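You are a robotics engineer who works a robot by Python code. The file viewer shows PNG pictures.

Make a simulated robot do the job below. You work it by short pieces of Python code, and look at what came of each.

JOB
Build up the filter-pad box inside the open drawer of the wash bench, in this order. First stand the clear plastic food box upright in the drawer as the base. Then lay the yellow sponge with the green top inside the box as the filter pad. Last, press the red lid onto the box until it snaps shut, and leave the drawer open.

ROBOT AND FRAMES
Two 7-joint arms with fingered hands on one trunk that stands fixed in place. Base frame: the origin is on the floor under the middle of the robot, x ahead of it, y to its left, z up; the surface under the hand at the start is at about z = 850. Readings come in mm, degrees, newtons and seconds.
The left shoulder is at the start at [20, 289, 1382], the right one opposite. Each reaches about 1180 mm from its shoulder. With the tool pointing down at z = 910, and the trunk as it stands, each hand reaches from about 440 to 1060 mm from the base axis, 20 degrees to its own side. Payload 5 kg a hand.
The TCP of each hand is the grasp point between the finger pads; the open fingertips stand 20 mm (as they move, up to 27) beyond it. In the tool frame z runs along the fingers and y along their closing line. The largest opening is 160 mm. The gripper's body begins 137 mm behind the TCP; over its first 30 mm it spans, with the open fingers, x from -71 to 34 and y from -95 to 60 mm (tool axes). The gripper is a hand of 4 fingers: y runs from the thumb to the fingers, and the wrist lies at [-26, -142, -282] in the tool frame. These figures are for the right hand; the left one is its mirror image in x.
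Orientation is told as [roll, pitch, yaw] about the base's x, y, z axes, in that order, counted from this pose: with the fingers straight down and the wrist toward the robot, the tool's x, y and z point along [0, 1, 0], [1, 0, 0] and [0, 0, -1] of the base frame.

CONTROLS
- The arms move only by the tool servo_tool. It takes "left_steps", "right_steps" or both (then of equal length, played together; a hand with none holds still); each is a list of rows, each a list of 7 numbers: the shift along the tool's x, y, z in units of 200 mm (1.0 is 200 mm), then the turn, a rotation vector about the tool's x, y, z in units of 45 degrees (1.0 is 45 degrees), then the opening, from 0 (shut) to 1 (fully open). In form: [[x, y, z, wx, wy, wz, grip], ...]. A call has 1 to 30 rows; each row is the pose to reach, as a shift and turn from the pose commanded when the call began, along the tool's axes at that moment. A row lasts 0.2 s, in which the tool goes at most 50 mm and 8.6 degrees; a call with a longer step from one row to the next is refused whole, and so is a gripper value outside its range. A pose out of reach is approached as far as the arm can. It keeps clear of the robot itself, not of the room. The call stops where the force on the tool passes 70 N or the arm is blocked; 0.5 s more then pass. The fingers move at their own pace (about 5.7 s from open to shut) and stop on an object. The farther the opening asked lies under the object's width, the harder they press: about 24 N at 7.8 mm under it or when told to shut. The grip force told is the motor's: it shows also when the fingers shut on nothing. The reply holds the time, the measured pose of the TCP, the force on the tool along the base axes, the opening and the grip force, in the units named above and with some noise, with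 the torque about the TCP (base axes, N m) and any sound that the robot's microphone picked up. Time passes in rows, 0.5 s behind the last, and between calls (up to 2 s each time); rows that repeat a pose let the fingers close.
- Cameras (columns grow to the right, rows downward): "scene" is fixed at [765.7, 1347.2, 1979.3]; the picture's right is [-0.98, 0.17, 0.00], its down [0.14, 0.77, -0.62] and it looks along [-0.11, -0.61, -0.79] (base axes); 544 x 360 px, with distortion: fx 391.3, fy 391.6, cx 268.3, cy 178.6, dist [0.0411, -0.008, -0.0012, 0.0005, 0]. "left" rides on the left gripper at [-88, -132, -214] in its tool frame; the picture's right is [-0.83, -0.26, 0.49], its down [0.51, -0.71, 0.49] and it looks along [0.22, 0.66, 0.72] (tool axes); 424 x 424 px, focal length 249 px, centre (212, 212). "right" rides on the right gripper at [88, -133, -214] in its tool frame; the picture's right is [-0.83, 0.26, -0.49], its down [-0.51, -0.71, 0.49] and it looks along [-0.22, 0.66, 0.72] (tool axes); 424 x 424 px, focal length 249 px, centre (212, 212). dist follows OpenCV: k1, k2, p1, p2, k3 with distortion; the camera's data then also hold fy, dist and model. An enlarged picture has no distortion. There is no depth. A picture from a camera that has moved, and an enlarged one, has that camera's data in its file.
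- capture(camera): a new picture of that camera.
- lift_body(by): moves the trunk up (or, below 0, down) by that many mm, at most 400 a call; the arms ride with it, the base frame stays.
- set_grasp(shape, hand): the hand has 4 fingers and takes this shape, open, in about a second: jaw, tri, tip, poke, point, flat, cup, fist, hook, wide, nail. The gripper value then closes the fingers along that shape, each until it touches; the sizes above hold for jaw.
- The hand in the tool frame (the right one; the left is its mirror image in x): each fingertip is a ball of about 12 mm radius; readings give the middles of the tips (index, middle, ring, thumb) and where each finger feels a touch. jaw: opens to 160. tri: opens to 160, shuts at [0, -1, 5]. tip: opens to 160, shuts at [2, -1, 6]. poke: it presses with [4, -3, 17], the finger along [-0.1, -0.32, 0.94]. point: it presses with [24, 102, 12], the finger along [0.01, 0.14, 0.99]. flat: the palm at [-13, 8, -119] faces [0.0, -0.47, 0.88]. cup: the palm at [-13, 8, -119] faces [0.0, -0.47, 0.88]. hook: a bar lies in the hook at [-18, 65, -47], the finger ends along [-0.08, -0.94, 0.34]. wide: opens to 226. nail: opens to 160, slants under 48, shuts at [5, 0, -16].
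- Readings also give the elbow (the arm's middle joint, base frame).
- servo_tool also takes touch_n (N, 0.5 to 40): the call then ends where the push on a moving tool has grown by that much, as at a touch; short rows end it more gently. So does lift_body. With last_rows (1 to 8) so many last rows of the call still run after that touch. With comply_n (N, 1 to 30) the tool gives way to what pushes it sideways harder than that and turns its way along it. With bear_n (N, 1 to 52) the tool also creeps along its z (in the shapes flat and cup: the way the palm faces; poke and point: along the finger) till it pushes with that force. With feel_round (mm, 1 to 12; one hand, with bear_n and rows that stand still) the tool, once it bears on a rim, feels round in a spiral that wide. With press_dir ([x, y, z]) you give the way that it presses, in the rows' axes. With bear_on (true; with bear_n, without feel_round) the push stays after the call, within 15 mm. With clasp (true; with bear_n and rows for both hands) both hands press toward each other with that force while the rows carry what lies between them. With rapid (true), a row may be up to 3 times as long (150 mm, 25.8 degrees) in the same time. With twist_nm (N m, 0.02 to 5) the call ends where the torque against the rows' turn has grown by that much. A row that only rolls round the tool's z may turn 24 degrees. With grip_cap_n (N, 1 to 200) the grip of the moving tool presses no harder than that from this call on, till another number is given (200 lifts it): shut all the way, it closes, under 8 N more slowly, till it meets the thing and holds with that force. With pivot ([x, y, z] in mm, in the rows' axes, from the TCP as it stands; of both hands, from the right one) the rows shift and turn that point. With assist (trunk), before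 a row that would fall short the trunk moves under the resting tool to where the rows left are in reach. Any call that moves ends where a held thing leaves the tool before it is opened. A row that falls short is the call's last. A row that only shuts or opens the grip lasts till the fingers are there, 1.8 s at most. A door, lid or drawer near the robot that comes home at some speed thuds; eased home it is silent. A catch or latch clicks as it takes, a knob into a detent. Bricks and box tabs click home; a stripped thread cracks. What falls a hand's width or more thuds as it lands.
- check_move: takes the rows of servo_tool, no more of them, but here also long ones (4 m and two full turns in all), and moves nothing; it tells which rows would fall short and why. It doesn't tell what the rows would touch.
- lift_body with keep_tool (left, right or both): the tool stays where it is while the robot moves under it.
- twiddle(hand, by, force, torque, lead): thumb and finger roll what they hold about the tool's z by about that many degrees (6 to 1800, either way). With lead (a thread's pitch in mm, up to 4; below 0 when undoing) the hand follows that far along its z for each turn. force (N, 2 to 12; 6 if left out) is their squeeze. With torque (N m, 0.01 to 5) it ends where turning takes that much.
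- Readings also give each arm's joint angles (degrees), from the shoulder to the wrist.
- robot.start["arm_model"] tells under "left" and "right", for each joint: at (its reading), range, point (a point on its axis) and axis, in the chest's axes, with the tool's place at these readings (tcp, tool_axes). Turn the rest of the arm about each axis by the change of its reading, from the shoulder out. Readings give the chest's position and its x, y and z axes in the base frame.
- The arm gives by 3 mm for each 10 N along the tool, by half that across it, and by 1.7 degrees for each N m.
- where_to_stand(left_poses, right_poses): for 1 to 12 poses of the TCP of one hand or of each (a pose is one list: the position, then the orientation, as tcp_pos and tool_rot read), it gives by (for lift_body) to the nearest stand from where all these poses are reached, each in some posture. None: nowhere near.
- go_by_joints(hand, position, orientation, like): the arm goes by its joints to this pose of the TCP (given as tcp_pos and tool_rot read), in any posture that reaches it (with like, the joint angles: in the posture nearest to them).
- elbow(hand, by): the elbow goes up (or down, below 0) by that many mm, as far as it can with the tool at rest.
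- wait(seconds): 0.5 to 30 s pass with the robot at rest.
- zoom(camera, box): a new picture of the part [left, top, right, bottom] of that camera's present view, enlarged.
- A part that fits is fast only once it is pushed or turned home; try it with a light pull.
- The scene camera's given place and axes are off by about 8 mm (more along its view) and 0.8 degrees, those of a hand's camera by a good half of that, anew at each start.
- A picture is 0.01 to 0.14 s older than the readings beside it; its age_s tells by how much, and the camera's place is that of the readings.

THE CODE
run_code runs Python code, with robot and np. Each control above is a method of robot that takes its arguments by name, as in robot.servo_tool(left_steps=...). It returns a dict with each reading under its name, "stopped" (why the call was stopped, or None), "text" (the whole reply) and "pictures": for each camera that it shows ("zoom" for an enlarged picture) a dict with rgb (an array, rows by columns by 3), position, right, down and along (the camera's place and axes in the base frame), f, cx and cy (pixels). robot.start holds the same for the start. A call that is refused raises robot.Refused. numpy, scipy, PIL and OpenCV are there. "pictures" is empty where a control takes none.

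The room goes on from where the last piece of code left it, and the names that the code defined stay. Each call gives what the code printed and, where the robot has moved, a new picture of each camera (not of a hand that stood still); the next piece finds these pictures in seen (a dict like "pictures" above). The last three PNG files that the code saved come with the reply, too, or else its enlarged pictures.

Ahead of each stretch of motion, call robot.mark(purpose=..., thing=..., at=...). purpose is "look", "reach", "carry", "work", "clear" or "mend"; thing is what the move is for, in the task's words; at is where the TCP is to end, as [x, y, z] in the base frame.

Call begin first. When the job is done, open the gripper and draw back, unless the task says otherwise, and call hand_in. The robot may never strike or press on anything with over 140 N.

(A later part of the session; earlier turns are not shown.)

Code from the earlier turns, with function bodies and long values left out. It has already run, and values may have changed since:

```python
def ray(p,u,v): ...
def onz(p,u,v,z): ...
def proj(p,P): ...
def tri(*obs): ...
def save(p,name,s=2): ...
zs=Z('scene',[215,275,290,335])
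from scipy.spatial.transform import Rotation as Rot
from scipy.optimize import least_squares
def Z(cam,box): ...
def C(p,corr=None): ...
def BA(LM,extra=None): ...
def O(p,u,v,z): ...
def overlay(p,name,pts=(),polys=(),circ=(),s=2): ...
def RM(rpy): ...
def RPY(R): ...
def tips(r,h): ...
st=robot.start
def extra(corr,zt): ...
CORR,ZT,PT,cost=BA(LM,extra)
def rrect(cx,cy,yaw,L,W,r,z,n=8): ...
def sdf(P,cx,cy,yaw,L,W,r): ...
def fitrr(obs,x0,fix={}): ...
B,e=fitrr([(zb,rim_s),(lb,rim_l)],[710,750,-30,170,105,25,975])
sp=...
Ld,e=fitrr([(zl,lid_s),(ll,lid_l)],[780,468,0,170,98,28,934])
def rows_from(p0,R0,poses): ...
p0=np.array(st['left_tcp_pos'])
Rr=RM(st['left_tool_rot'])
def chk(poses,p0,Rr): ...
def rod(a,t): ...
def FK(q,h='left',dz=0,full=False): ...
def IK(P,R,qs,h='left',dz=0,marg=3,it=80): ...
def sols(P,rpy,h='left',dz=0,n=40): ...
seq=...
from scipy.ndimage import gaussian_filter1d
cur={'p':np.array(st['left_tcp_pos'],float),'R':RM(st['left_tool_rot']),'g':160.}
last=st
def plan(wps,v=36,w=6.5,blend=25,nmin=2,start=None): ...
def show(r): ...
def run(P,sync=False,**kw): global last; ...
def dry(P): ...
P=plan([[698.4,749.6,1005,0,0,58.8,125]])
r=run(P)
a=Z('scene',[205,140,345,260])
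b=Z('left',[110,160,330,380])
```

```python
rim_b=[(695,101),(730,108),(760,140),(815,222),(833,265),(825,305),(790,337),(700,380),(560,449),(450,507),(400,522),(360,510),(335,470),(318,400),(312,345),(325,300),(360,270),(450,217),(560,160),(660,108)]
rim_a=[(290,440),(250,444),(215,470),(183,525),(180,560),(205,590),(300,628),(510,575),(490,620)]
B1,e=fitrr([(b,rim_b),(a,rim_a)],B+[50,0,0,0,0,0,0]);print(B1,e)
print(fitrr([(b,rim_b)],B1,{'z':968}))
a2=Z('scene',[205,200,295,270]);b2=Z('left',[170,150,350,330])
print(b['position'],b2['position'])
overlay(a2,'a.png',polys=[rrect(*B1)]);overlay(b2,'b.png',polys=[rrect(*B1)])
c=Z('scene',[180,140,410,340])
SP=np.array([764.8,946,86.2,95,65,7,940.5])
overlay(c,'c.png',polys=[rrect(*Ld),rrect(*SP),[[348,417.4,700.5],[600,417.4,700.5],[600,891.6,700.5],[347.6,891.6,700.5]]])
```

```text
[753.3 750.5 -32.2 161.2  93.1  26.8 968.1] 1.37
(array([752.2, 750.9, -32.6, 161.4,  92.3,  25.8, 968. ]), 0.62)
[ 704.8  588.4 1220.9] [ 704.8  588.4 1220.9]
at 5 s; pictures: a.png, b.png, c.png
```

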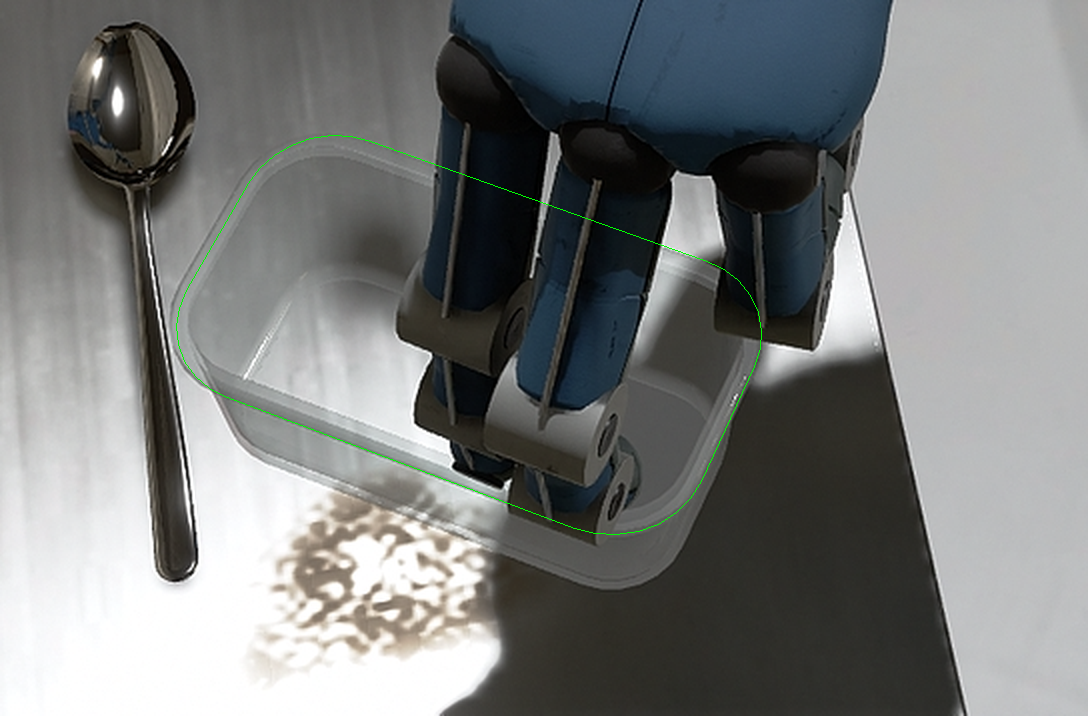

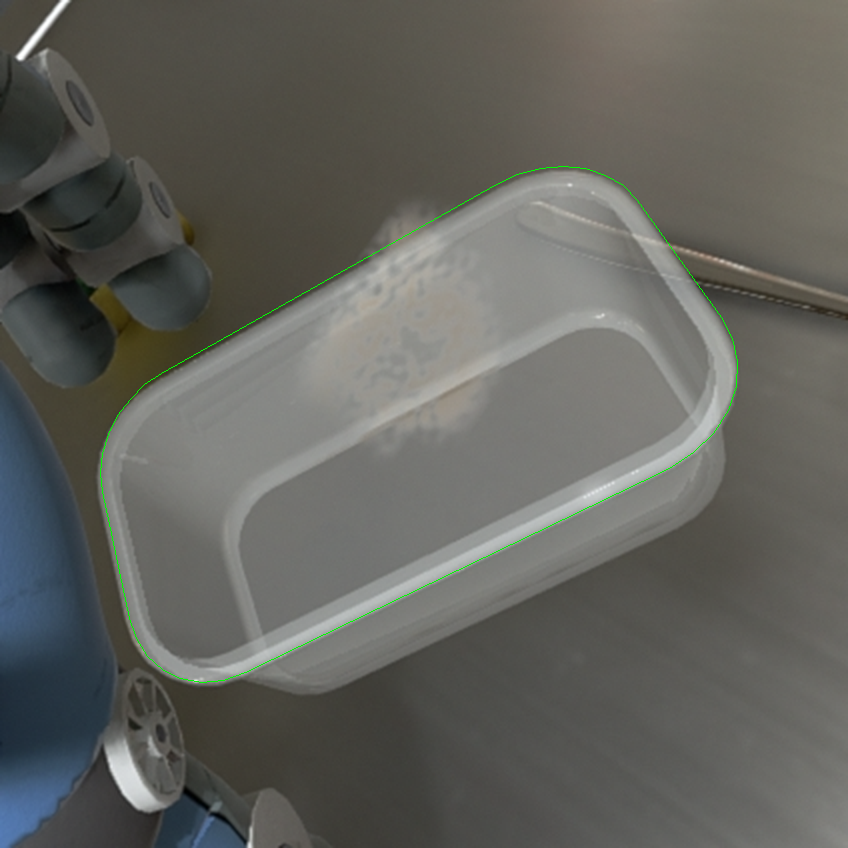

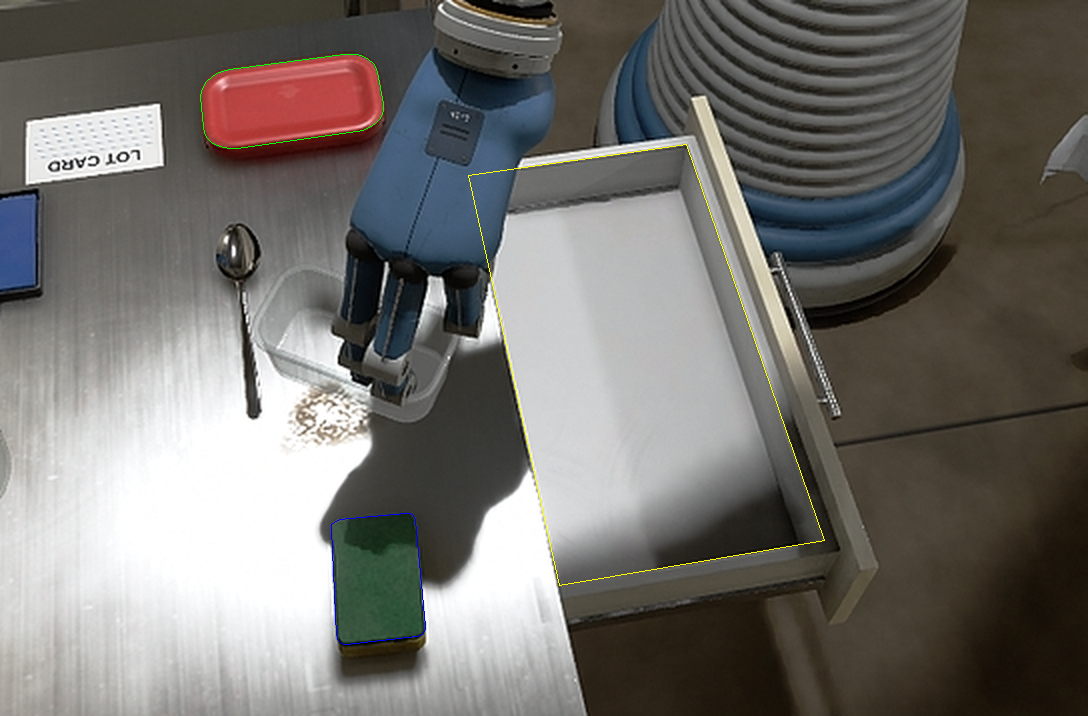

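```python
def sync(r=None):
    r=r or last;cur['p']=np.array(r['left_tcp_pos'],float);cur['R']=RM(r['left_tool_rot'])
sync()
P=plan([[753.5,750.5,1003,0,0,58,125],[753.5,750.5,959,0,0,58,115]],v=20,blend=7);print(P)
robot.mark(purpose='reach',thing='clear plastic food box',at=[753.5,750.5,959])
r=run(P)
b=Z('left',[110,160,330,380]);overlay(b,'b0.png',polys=[rrect(*B1)],circ=[(t,12) for t in tips(r,'left')])
```

```text
[[ 703.9  748.3 1008.3    0.1   -0.1   58.8  125. ]
 [ 714.9  748.8 1007.1    0.1   -0.1   58.6  125. ]
 [ 731.4  749.5 1005.4    0.    -0.    58.4  125. ]
 [ 750.1  750.4 1001.2    0.    -0.    58.1  124.5]
 [ 753.5  750.5  984.8    0.     0.    58.   120.9]
 [ 753.5  750.5  971.9    0.     0.    58.   117.9]
 [ 753.5  750.5  963.3    0.     0.    58.   116. ]
 [ 753.5  750.5  959.     0.     0.    58.   115. ]]
None | time_s: 7.0 ; left_tcp_pos: [754.0, 749.8, 957.7] ; left_tool_rot: [0.1, 0.0, 58.0] ; left_force: [-0.7, 0.1, 1.1] ; left_moment: [0.0, -0.03, -0.02] ; left_width: 115.3 ; left_grip_force: 0.0 ; left_shape: tri ; left_fingertips: [[-14.6, 70.6, 6.8], [15.1, 70.0, 5.8], [45.0, -10.7, -87.9], [-0.1, -69.5, 4.5]] ; left_joint angles: [118.0, 26.8, -12.5, 73.9, -69.5, -18.7, 91.5] ; left_elbow: [386.5, 498.3, 1538.7] ; left joints allow a turn about the tool's z of: [30.0, -60.0] ; chest position: [12.1, 5.4, 1380.7]
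at 7 s; pictures: scene, left, b0.png
```

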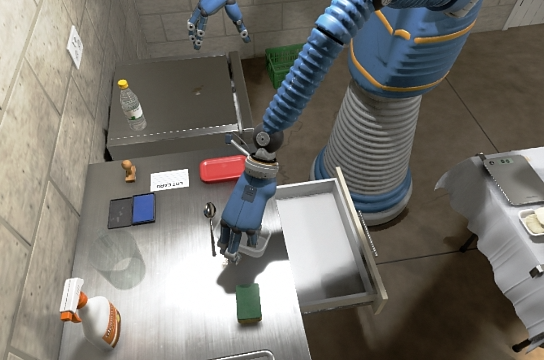

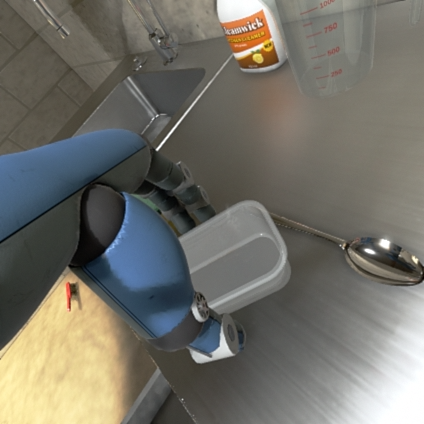

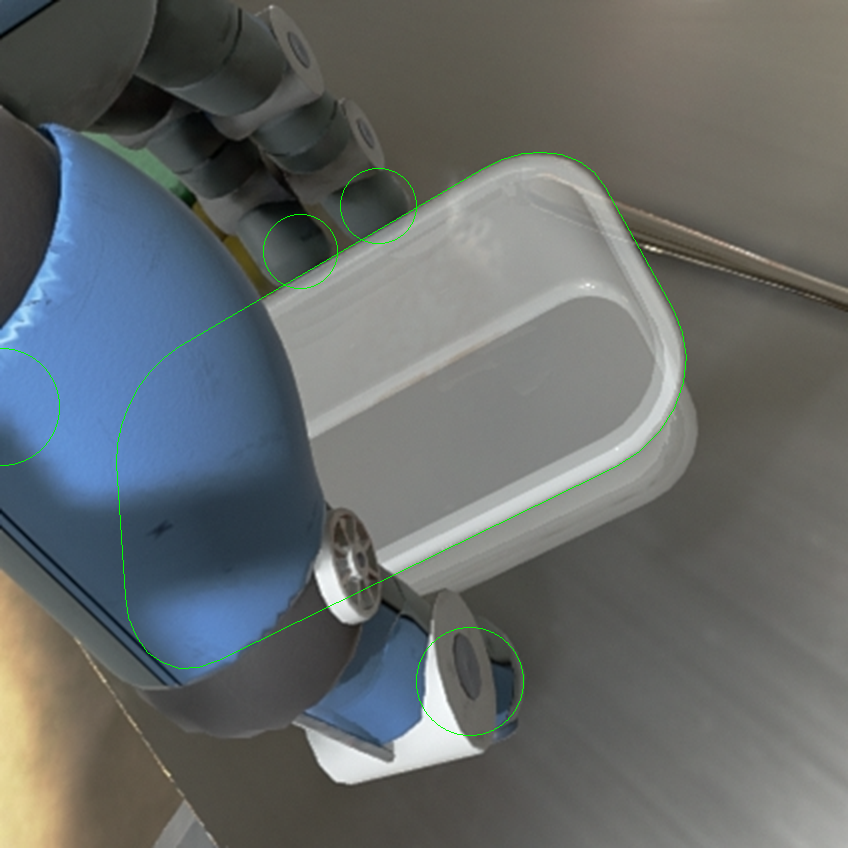

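```python
def hold(g,n=1): return np.array([np.r_[cur['p'],RPY(cur['R']),g]]*n)
b_pre=b
r=run(hold(65,2),grip_cap_n=10)
b=Z('left',[110,160,330,380]);overlay(b,'b.png',polys=[rrect(*B1)],circ=[(t,12) for t in tips(r,'left')])
a=Z('scene',[205,200,295,270]);overlay(a,'a.png',polys=[rrect(*B1)])
```

```text
None | time_s: 9.0 ; left_tcp_pos: [753.8, 750.0, 957.5] ; left_tool_rot: [0.1, 0.0, 58.0] ; left_force: [0.9, 0.1, -0.3] ; left_mean force: [-0.09, -0.07, -0.15] ; left_moment: [0.0, -0.01, -0.01] ; left_width: 75.2 ; left_grip_force: 9.6 ; left_shape: tri ; left_fingertips: [[-15.8, 48.8, 6.0], [15.4, 48.5, 6.3], [44.6, -9.9, -98.3], [-0.3, -52.7, 3.5]] ; left_touch: [[-16.4, 40.7, -1.7], [14.7, 39.1, 4.7], -, [0.5, -46.3, -9.6]] ; left_joint angles: [117.9, 26.7, -12.7, 73.9, -69.6, -18.6, 91.7] ; left_elbow: [385.6, 497.5, 1536.7] ; left joints allow a turn about the tool's z of: [30.0, -60.0] ; chest position: [12.0, 5.4, 1380.7]
at 9 s; pictures: scene, left, b.png, a.png
```

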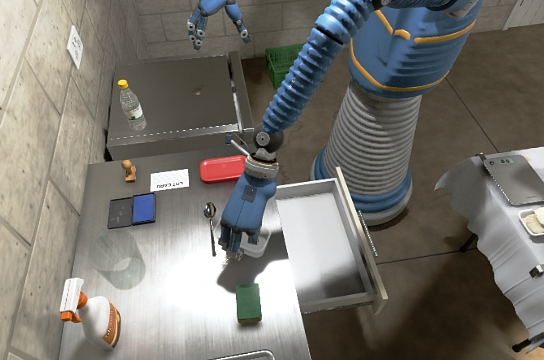

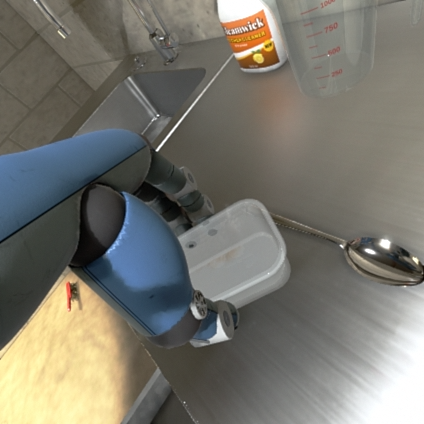

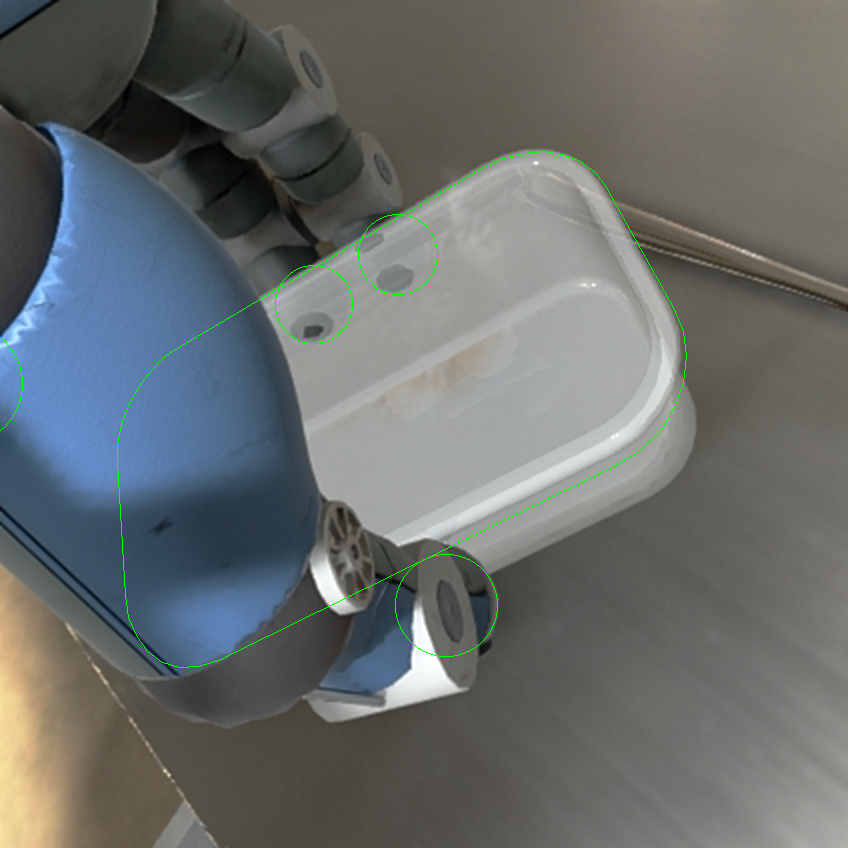

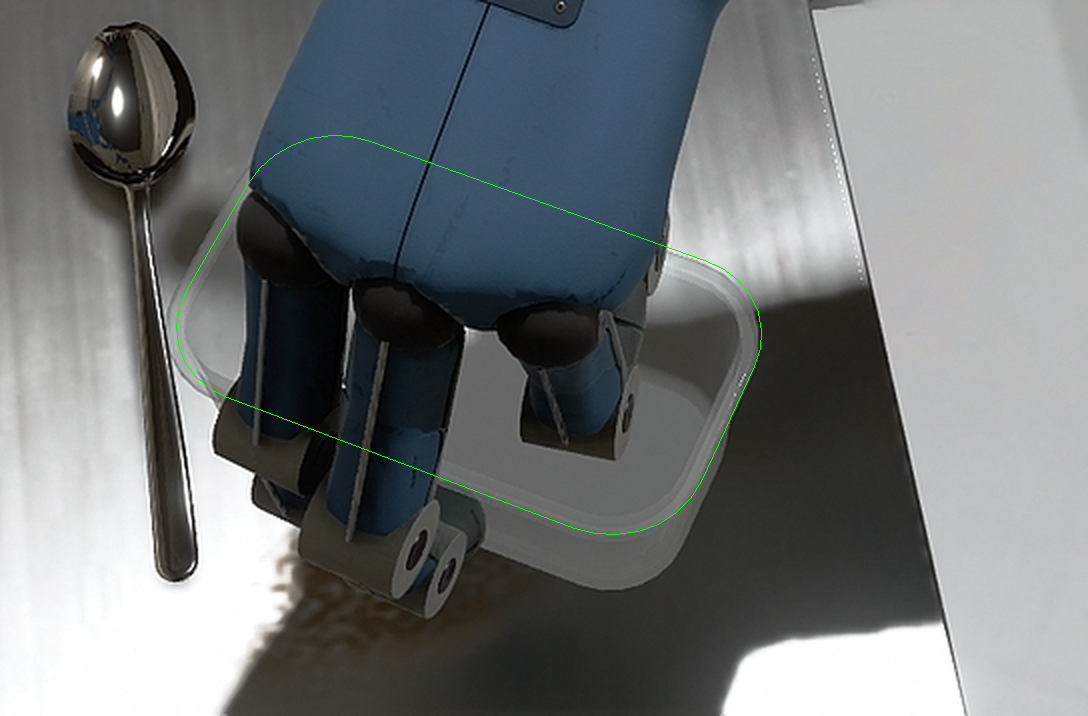

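```python
def fit6(obs,x0,dims,prior=None):
    # x: cx,cy,z,roll,pitch,yaw ; dims L,W,r ; obs: (pic, pts, dz)
    def res(x):
        R=Rot.from_euler('xyz',x[3:6],degrees=True).as_matrix();out=[]
        for p,uv,dz in obs:
            q=C(p)
            for u,v in uv:
                o,d=ray(q,u/2,v/2);o=R.T@(o-x[:3]);d=R.T@d;X=o+d*(dz-o[2])/d[2]
                out.append(sdf(X,0,0,0,*dims))
        if prior is not None: out+=list((x-np.array(x0))/np.array(prior))
        return out
    s=least_squares(res,np.array(x0,float));return s.x,round(float(np.std(s.fun)),2)
def rr6(x,dims,dz=0):
    return rrect(0,0,0,*dims,dz)@Rot.from_euler('xyz',x[3:6],degrees=True).as_matrix().T+x[:3]
ob=[(265,297),(350,245),(430,197),(490,162),(535,149),(575,160),(605,195),(650,275),(682,335),(683,370),(665,410),(630,442),(540,489),(420,543)]
oa=[(245,180),(200,250),(170,305),(167,340),(185,375),(215,394),(470,491),(560,524),(610,533),(660,526),(695,500),(735,410),(758,335),(750,295),(720,266),(675,248)]
BD=(162.5,92,26.5)
x,e=fit6([(b,ob,0),(a,oa,0)],[754,751,969,0,0,-32],BD);print(x,e)
ob0=[(265,302),(350,252),(430,204),(490,168),(535,155),(575,165),(605,200),(650,280),(682,340),(683,385),(665,425),(630,460),(540,504),(420,561)]
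print(fit6([(b_pre,ob0,0),(a,oa,0)],[754,751,969,0,0,-32],BD))
```

```text
[754.  751.3 969.7  -2.1  -0.1 -31.9] 0.9
(array([753.5, 750.3, 967.6,  -1.1,  -0.3, -32. ]), 1.17)
at 9 s; pictures: none, as the robot has not moved
```

```python
sync();cur['g']=65
P=plan([[753.8,750,1010,0,0,58,65],[478,660,1005,0,-1,15,65],[478,650,850,0,-2,0,65],[478,650,688,0,-2,0,65]],v=38,blend=22);print(P);dry(P)
robot.mark(purpose='carry',thing='clear plastic food box',at=[478,650,667])
r=run(P)
b=Z('left',[110,160,330,380]);a=Z('scene',[265,195,365,275])
Bx=np.array([478,650,r['left_tcp_pos'][2]+12,0,0,90])
overlay(b,'b.png',polys=[rr6(Bx,BD)]);overlay(a,'a.png',polys=[rr6(Bx,BD)],circ=[(t,12) for t in tips(r,'left')])
```

```text
[[ 753.7  750.   968.2    0.1   -0.    58.    65. ]
 [ 751.6  749.3  989.4    0.    -0.    57.7   65. ]
 [ 729.7  742.1 1008.2    0.    -0.1   54.2   65. ]
 [ 694.2  730.5 1008.9    0.    -0.2   48.7   65. ]
 [ 658.6  718.9 1008.3    0.    -0.3   43.2   65. ]
 [ 623.1  707.3 1007.6    0.    -0.5   37.6   65. ]
 [ 587.5  695.7 1007.     0.    -0.6   32.1   65. ]
 [ 552.   684.1 1006.3    0.    -0.7   26.5   65. ]
 [ 516.4  672.5 1005.5    0.    -0.9   21.    65. ]
 [ 484.1  661.3  994.1    0.    -1.    14.9   65. ]
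 [ 478.   657.   958.     0.    -1.3   10.5   65. ]
 [ 478.   654.6  920.7    0.    -1.5    6.8   65. ]
 [ 478.   652.2  883.3    0.    -1.8    3.3   65. ]
 [ 478.   650.4  845.9    0.    -2.     0.6   65. ]
 [ 478.   650.   808.5    0.    -2.     0.    65. ]
 [ 478.   650.   771.1    0.    -2.     0.    65. ]
 [ 478.   650.   737.9    0.    -2.     0.    65. ]
 [ 478.   650.   712.9    0.    -2.     0.    65. ]
 [ 478.   650.   696.3    0.    -2.     0.    65. ]
 [ 478.   650.   688.     0.    -2.     0.    65. ]]
20 every row is in reach
None | time_s: 14.5 ; left_tcp_pos: [478.8, 650.4, 686.3] ; left_tool_rot: [0.0, -2.1, 0.2] ; left_force: [-0.2, -0.6, -1.5] ; left_moment: [-0.02, -0.01, -0.02] ; left_width: 74.9 ; left_grip_force: 10.0 ; left_shape: tri ; left_fingertips: [[-15.8, 48.8, 6.0], [15.4, 48.5, 6.3], [45.5, -6.9, -104.9], [-0.9, -53.1, 4.9]] ; left_touch: [[-15.5, 40.9, -0.4], [15.2, 38.4, 5.8], -, [-1.0, -45.9, -9.5]] ; left_joint angles: [85.2, 22.5, -30.4, 93.9, -40.8, 64.1, 29.2] ; left_elbow: [422.2, 474.5, 1318.3] ; left joints allow a turn about the tool's z of: [250.0, -100.0] ; chest position: [9.9, 4.7, 1380.6]
at 14 s; pictures: scene, left, b.png, a.png
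```

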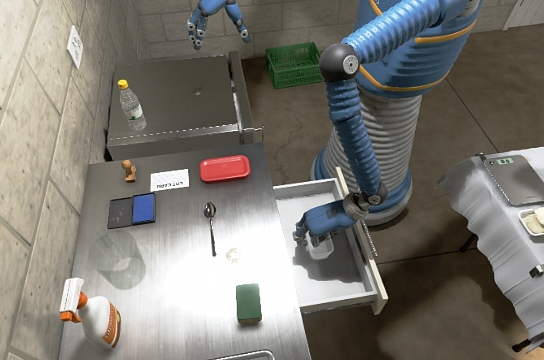

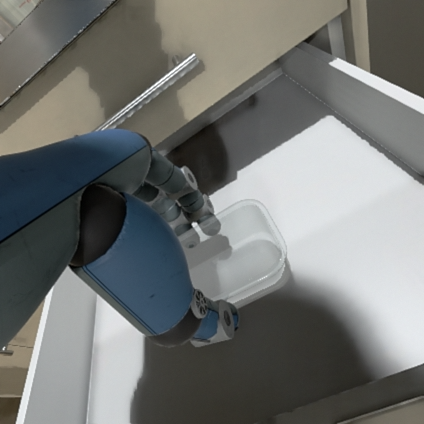

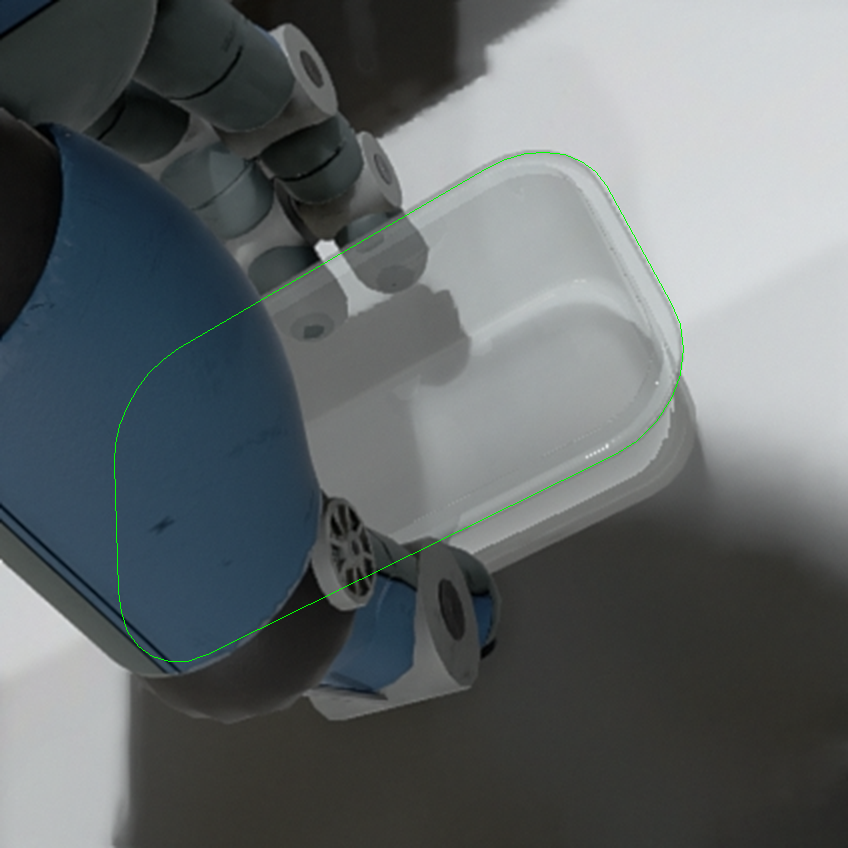

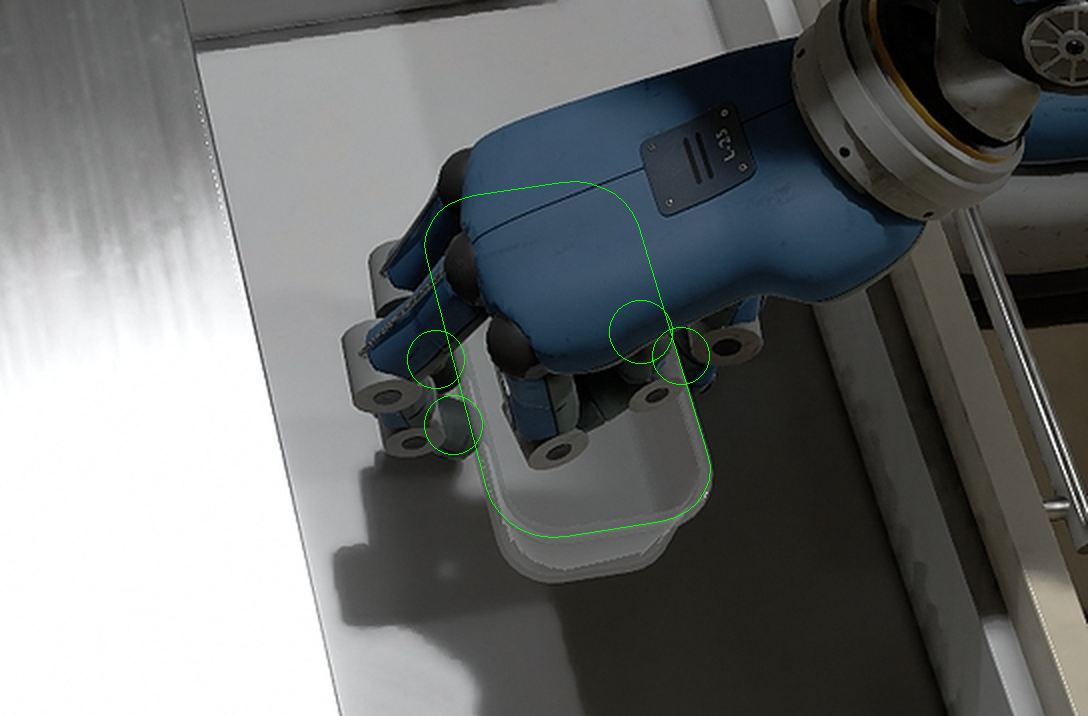

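```python
def line(dz,step,g=None,dxy=(0,0)):
    n=int(np.ceil(abs(dz)/step));g=cur['g'] if g is None else g
    return np.array([np.r_[cur['p']+np.array([dxy[0],dxy[1],dz])*(i+1)/n,RPY(cur['R']),g] for i in range(n)])
sync()
r=run(line(-30,3),touch_n=3)
```

```text
stopped in row 9 (left hand): the force on the tool changed by as much as was asked; the commanded pose now lies on the row's line, as far along as the tool got | time_s: 16.8 ; left_tcp_pos: [477.2, 651.3, 666.0] ; left_tool_rot: [0.1, -2.1, 0.2] ; left_force: [-0.3, -1.2, -0.2] ; left_moment: [0.04, 0.01, 0.01] ; left_width: 74.0 ; left_grip_force: 10.0 ; left_shape: tri ; left_fingertips: [[-16.6, 49.0, 5.7], [15.4, 48.5, 6.3], [45.5, -6.9, -104.9], [-0.9, -53.1, 4.9]] ; left_touch: [[-16.0, 41.6, -1.4], [15.4, 37.8, 4.5], -, [-0.8, -44.1, -4.7]] ; left_joint angles: [82.7, 23.0, -29.0, 91.4, -40.0, 63.6, 29.0] ; left_elbow: [419.3, 477.8, 1300.2] ; left joints allow a turn about the tool's z of: [250.0, -90.0] ; chest position: [9.9, 4.7, 1380.6] ; stopped in row 9 (left hand): the force on the tool changed by as much as was asked; the commanded pose now lies on the row's line, as far along as the tool got
at 17 s; pictures: scene, left
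```

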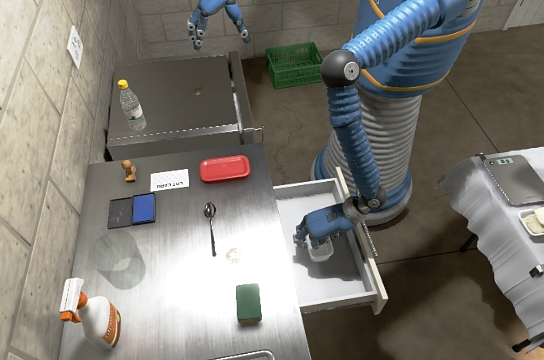

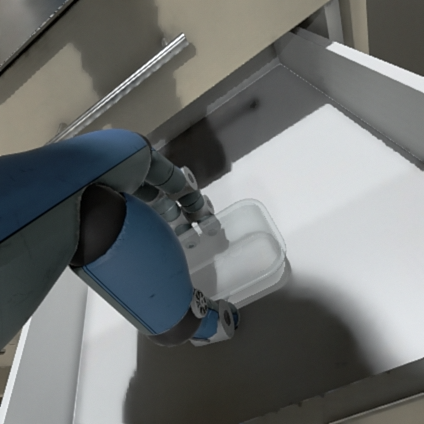

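```python
def tool_pt(p,r,u,v,xplane):
    o,d=ray(C(p),u/2,v/2);R=RM(r['left_tool_rot']);o=R.T@(o-np.array(r['left_tcp_pos']));d=R.T@d
    return o+d*(xplane-o[0])/d[0]
rr={'left_tcp_pos':[478.8,650.4,686.3],'left_tool_rot':[0,-2.1,0.2]}
print('mid DIP',tool_pt(a,rr,414,443,26),'PIP',tool_pt(a,rr,388,396,29),'thumb IP',tool_pt(a,rr,728,347,12))
for xp in (-22,-25,-28):print('idx DIP',tool_pt(b,rr,382,168,xp),'PIP',tool_pt(b,rr,311,68,xp-1))
for xp in (-10,-12,-14):print('th IP',tool_pt(b,rr,452,610,xp))
sync()
robot.mark(purpose='clear',thing='clear plastic food box',at=[477,651,760])
Pa=hold(110,1);s1=dict(cur);s1['g']=110
P=np.r_[Pa,plan([[cur['p'][0],cur['p'][1],760,0,-2,0,118]],start=s1,v=30)]
r=run(P)
bA=Z('left',[150,200,300,350]);aA=Z('scene',[280,205,360,270])
Bx=np.array([477,651,677,0,0,90.])
overlay(bA,'b.png',polys=[rr6(Bx,BD)]);overlay(aA,'a.png',polys=[rr6(Bx,BD)],circ=[(t,12) for t in tips(r,'left')]);rA=r
```

```text
mid DIP [26.  68.5 -3.3] PIP [ 29.   84.4 -51.5] thumb IP [ 12.  -65.5 -21. ]
idx DIP [-22.   80.9   3.9] PIP [-23.   95.2 -34.5]
idx DIP [-25.   71.2  -5.9] PIP [-26.   84.7 -42.7]
idx DIP [-28.   61.6 -15.7] PIP [-29.   74.3 -50.9]
th IP [-10.  -62.  -15.5]
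th IP [-12.  -63.7 -20.5]
th IP [-14.  -65.5 -25.6]
None | time_s: 19.9 ; left_tcp_pos: [477.1, 651.7, 758.8] ; left_tool_rot: [-0.2, -2.2, -0.2] ; left_force: [-0.9, 0.1, 0.4] ; left_moment: [-0.01, 0.04, 0.02] ; left_width: 117.5 ; left_grip_force: 0.2 ; left_shape: tri ; left_fingertips: [[-15.2, 69.5, 7.3], [15.6, 71.0, 6.2], [45.8, -11.0, -86.9], [0.4, -72.0, 4.9]] ; left_joint angles: [94.4, 21.8, -35.5, 102.2, -45.6, 65.6, 29.5] ; left_elbow: [432.0, 473.5, 1384.1] ; left joints allow a turn about the tool's z of: [250.0, -240.0] ; chest position: [9.8, 4.6, 1380.6]
at 20 s; pictures: scene, left, b.png, a.png
```

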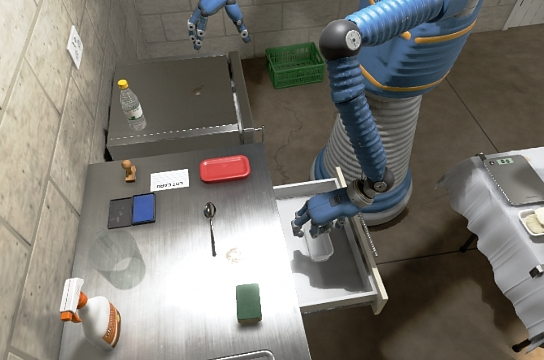

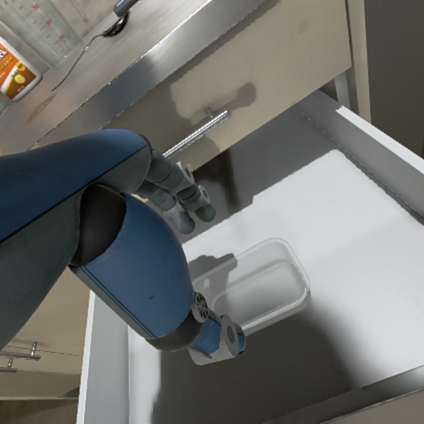

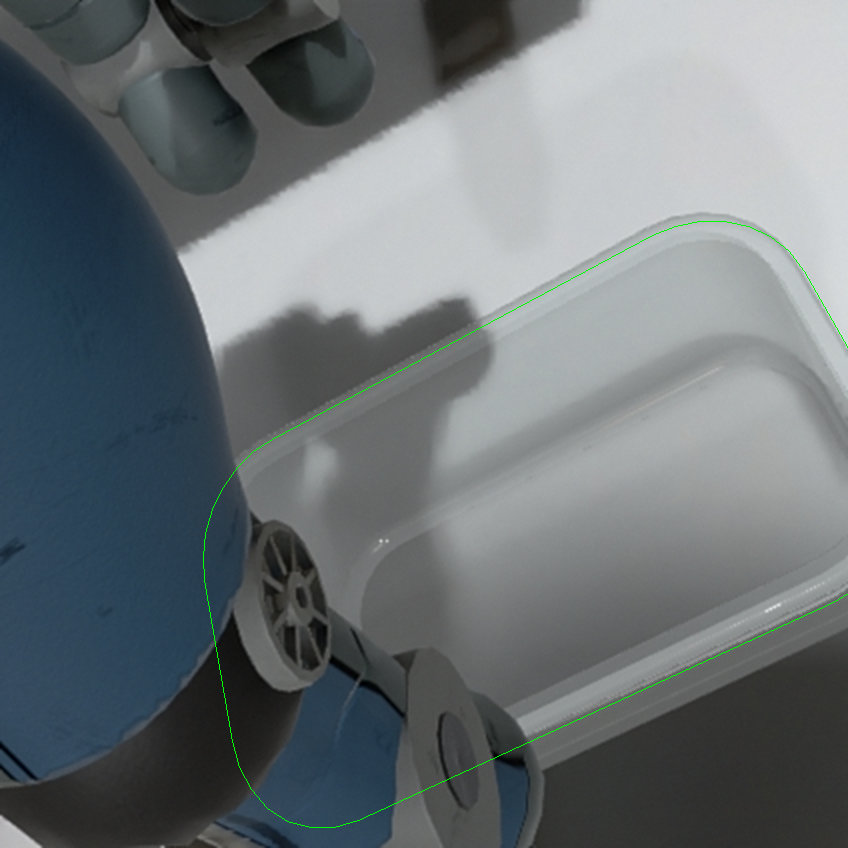

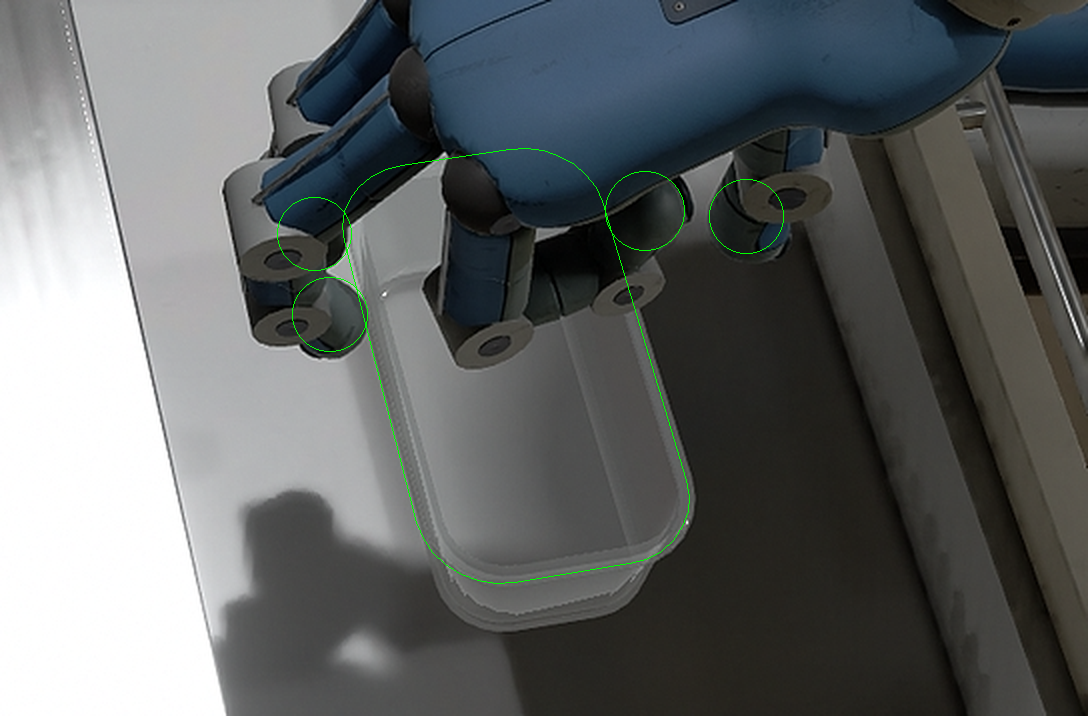

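```python
bA2=Z('left',[175,215,325,365])
sync()
P=plan([[477,670,820,0,-2,12,118],[490,770,990,-3,-1,50,118],[764.8,946.5,982,-9,-1,86.2,118]],v=38,blend=25);print(P);dry(P)
dry(np.r_[P,[[764.8,946.5,938,-9,-1,86.2,118]]])
```

```text
[[477.1 654.3 767.7  -0.2  -2.2   1.6 118. ]
 [477.1 659.7 785.3  -0.1  -2.1   5.1 118. ]
 [477.4 668.7 811.4  -0.1  -2.   10.4 118. ]
 [478.7 682.3 840.3  -0.4  -1.9  16.6 118. ]
 [480.7 698.2 868.   -0.8  -1.7  22.7 118. ]
 [482.8 714.4 895.6  -1.3  -1.6  28.9 118. ]
 [484.9 730.7 923.1  -1.8  -1.4  35.1 118. ]
 [487.1 746.9 950.6  -2.3  -1.2  41.2 118. ]
 [492.5 764.1 976.   -2.8  -1.1  47.4 118. ]
 [515.1 785.6 988.2  -3.5  -1.   53.1 118. ]
 [545.3 805.5 988.4  -4.2  -1.   57.3 118. ]
 [575.7 825.  987.5  -4.9  -1.   61.3 118. ]
 [606.1 844.5 986.6  -5.5  -1.   65.3 118. ]
 [636.5 864.1 985.7  -6.2  -1.   69.3 118. ]
 [666.9 883.6 984.9  -6.9  -1.   73.3 118. ]
 [697.3 903.1 984.   -7.5  -1.   77.3 118. ]
 [724.3 920.5 983.2  -8.1  -1.   80.9 118. ]
 [744.5 933.5 982.6  -8.6  -1.   83.5 118. ]
 [758.  942.2 982.2  -8.9  -1.   85.3 118. ]
 [764.8 946.5 982.   -9.   -1.   86.2 118. ]]
20 every row is in reach
21 every row is in reach
at 20 s; pictures: scene, 070_zoom.png
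```

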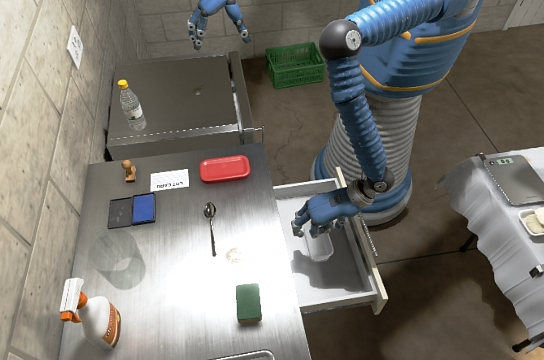

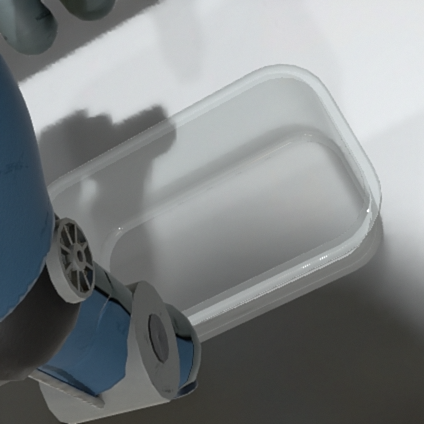

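```python
robot.mark(purpose='reach',thing='yellow sponge with the green top',at=[765,946.5,939])
r=run(P)
b=Z('left',[140,190,300,350]);a=Z('scene',[205,262,295,335])
overlay(b,'b.png',polys=[rrect(*SP),rrect(*SP[:6],ZT)],circ=[(t,12) for t in tips(r,'left')]);overlay(a,'a.png',polys=[rrect(*SP)],circ=[(t,12) for t in tips(r,'left')])
```

```text
None | time_s: 25.1 ; left_tcp_pos: [764.9, 942.4, 982.2] ; left_tool_rot: [-8.7, -0.8, 86.0] ; left_force: [-0.7, -0.1, 0.0] ; left_moment: [0.01, 0.01, 0.0] ; left_width: 117.6 ; left_grip_force: 0.1 ; left_shape: tri ; left_fingertips: [[-15.2, 69.5, 7.3], [15.6, 71.0, 6.2], [45.8, -11.0, -86.9], [0.4, -72.0, 4.9]] ; left_joint angles: [101.9, 34.9, -14.1, 37.2, -29.9, -35.0, 74.9] ; left_elbow: [382.5, 552.5, 1426.8] ; left joints allow a turn about the tool's z of: [50.0, 0.0] ; chest position: [12.8, 6.7, 1382.9]
at 25 s; pictures: scene, left, b.png, a.png
```

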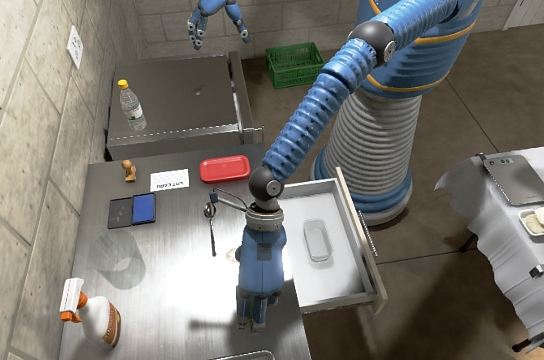

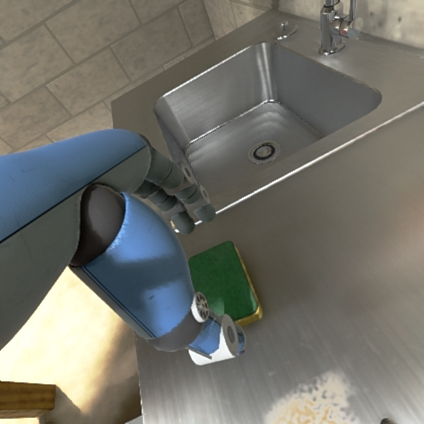

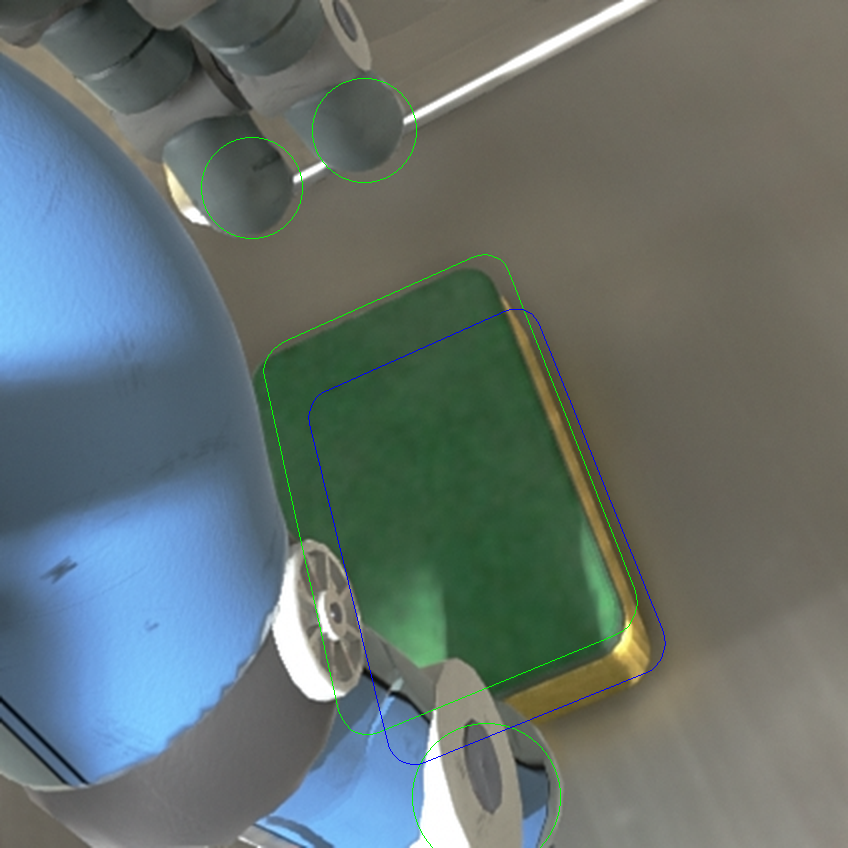

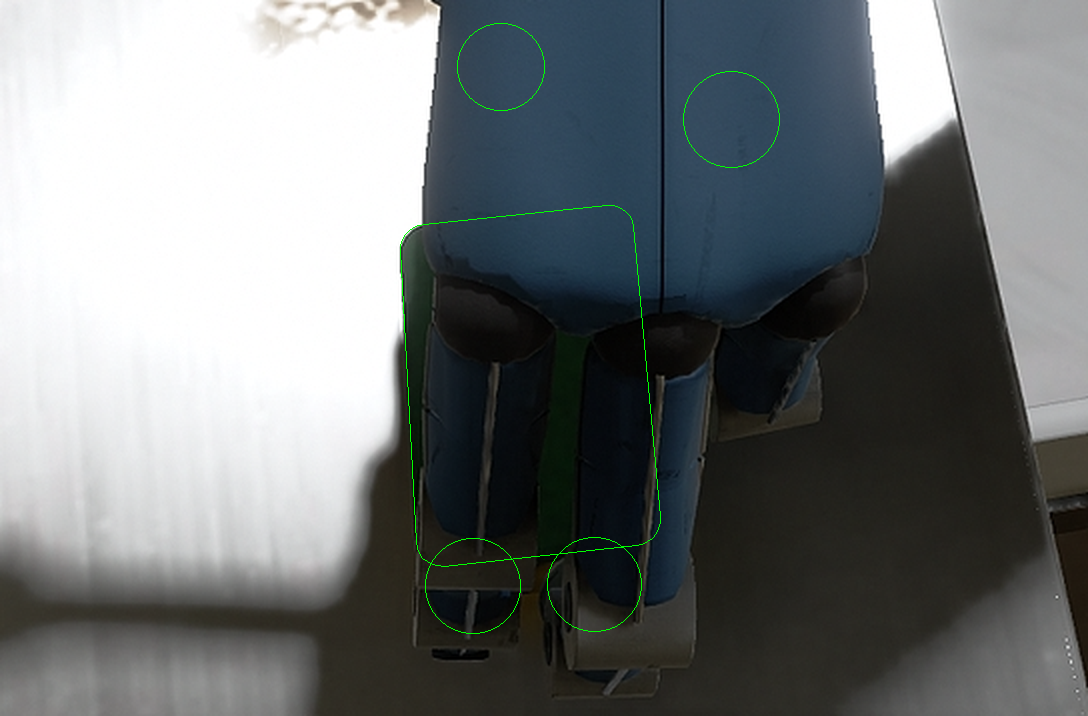

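```python
bS=b;rS=r
sp_l=[(255,375),(272,352),(370,307),(460,268),(485,272),(498,292),(560,450),(622,605),(622,630),(605,648),(550,670),(495,692)]
S1,e=fitrr([(zs,sp),(b,sp_l)],SP);print(S1,e)
print(fitrr([(b,sp_l)],SP,{'z':941}))
aB=Z('scene',[280,213,355,268]);overlay(aB,'a.png',polys=[rr6(Bx,BD)]);save(aB,'a2.png');save(bA2,'b2.png')
```

```text
[763.6 945.6  86.8  95.5  63.9   8.  939.8] 1.22
(array([761.6, 944.6,  86.7,  95.2,  63.4,   6.9, 941. ]), 0.23)
at 25 s; pictures: a.png, a2.png, b2.png
```

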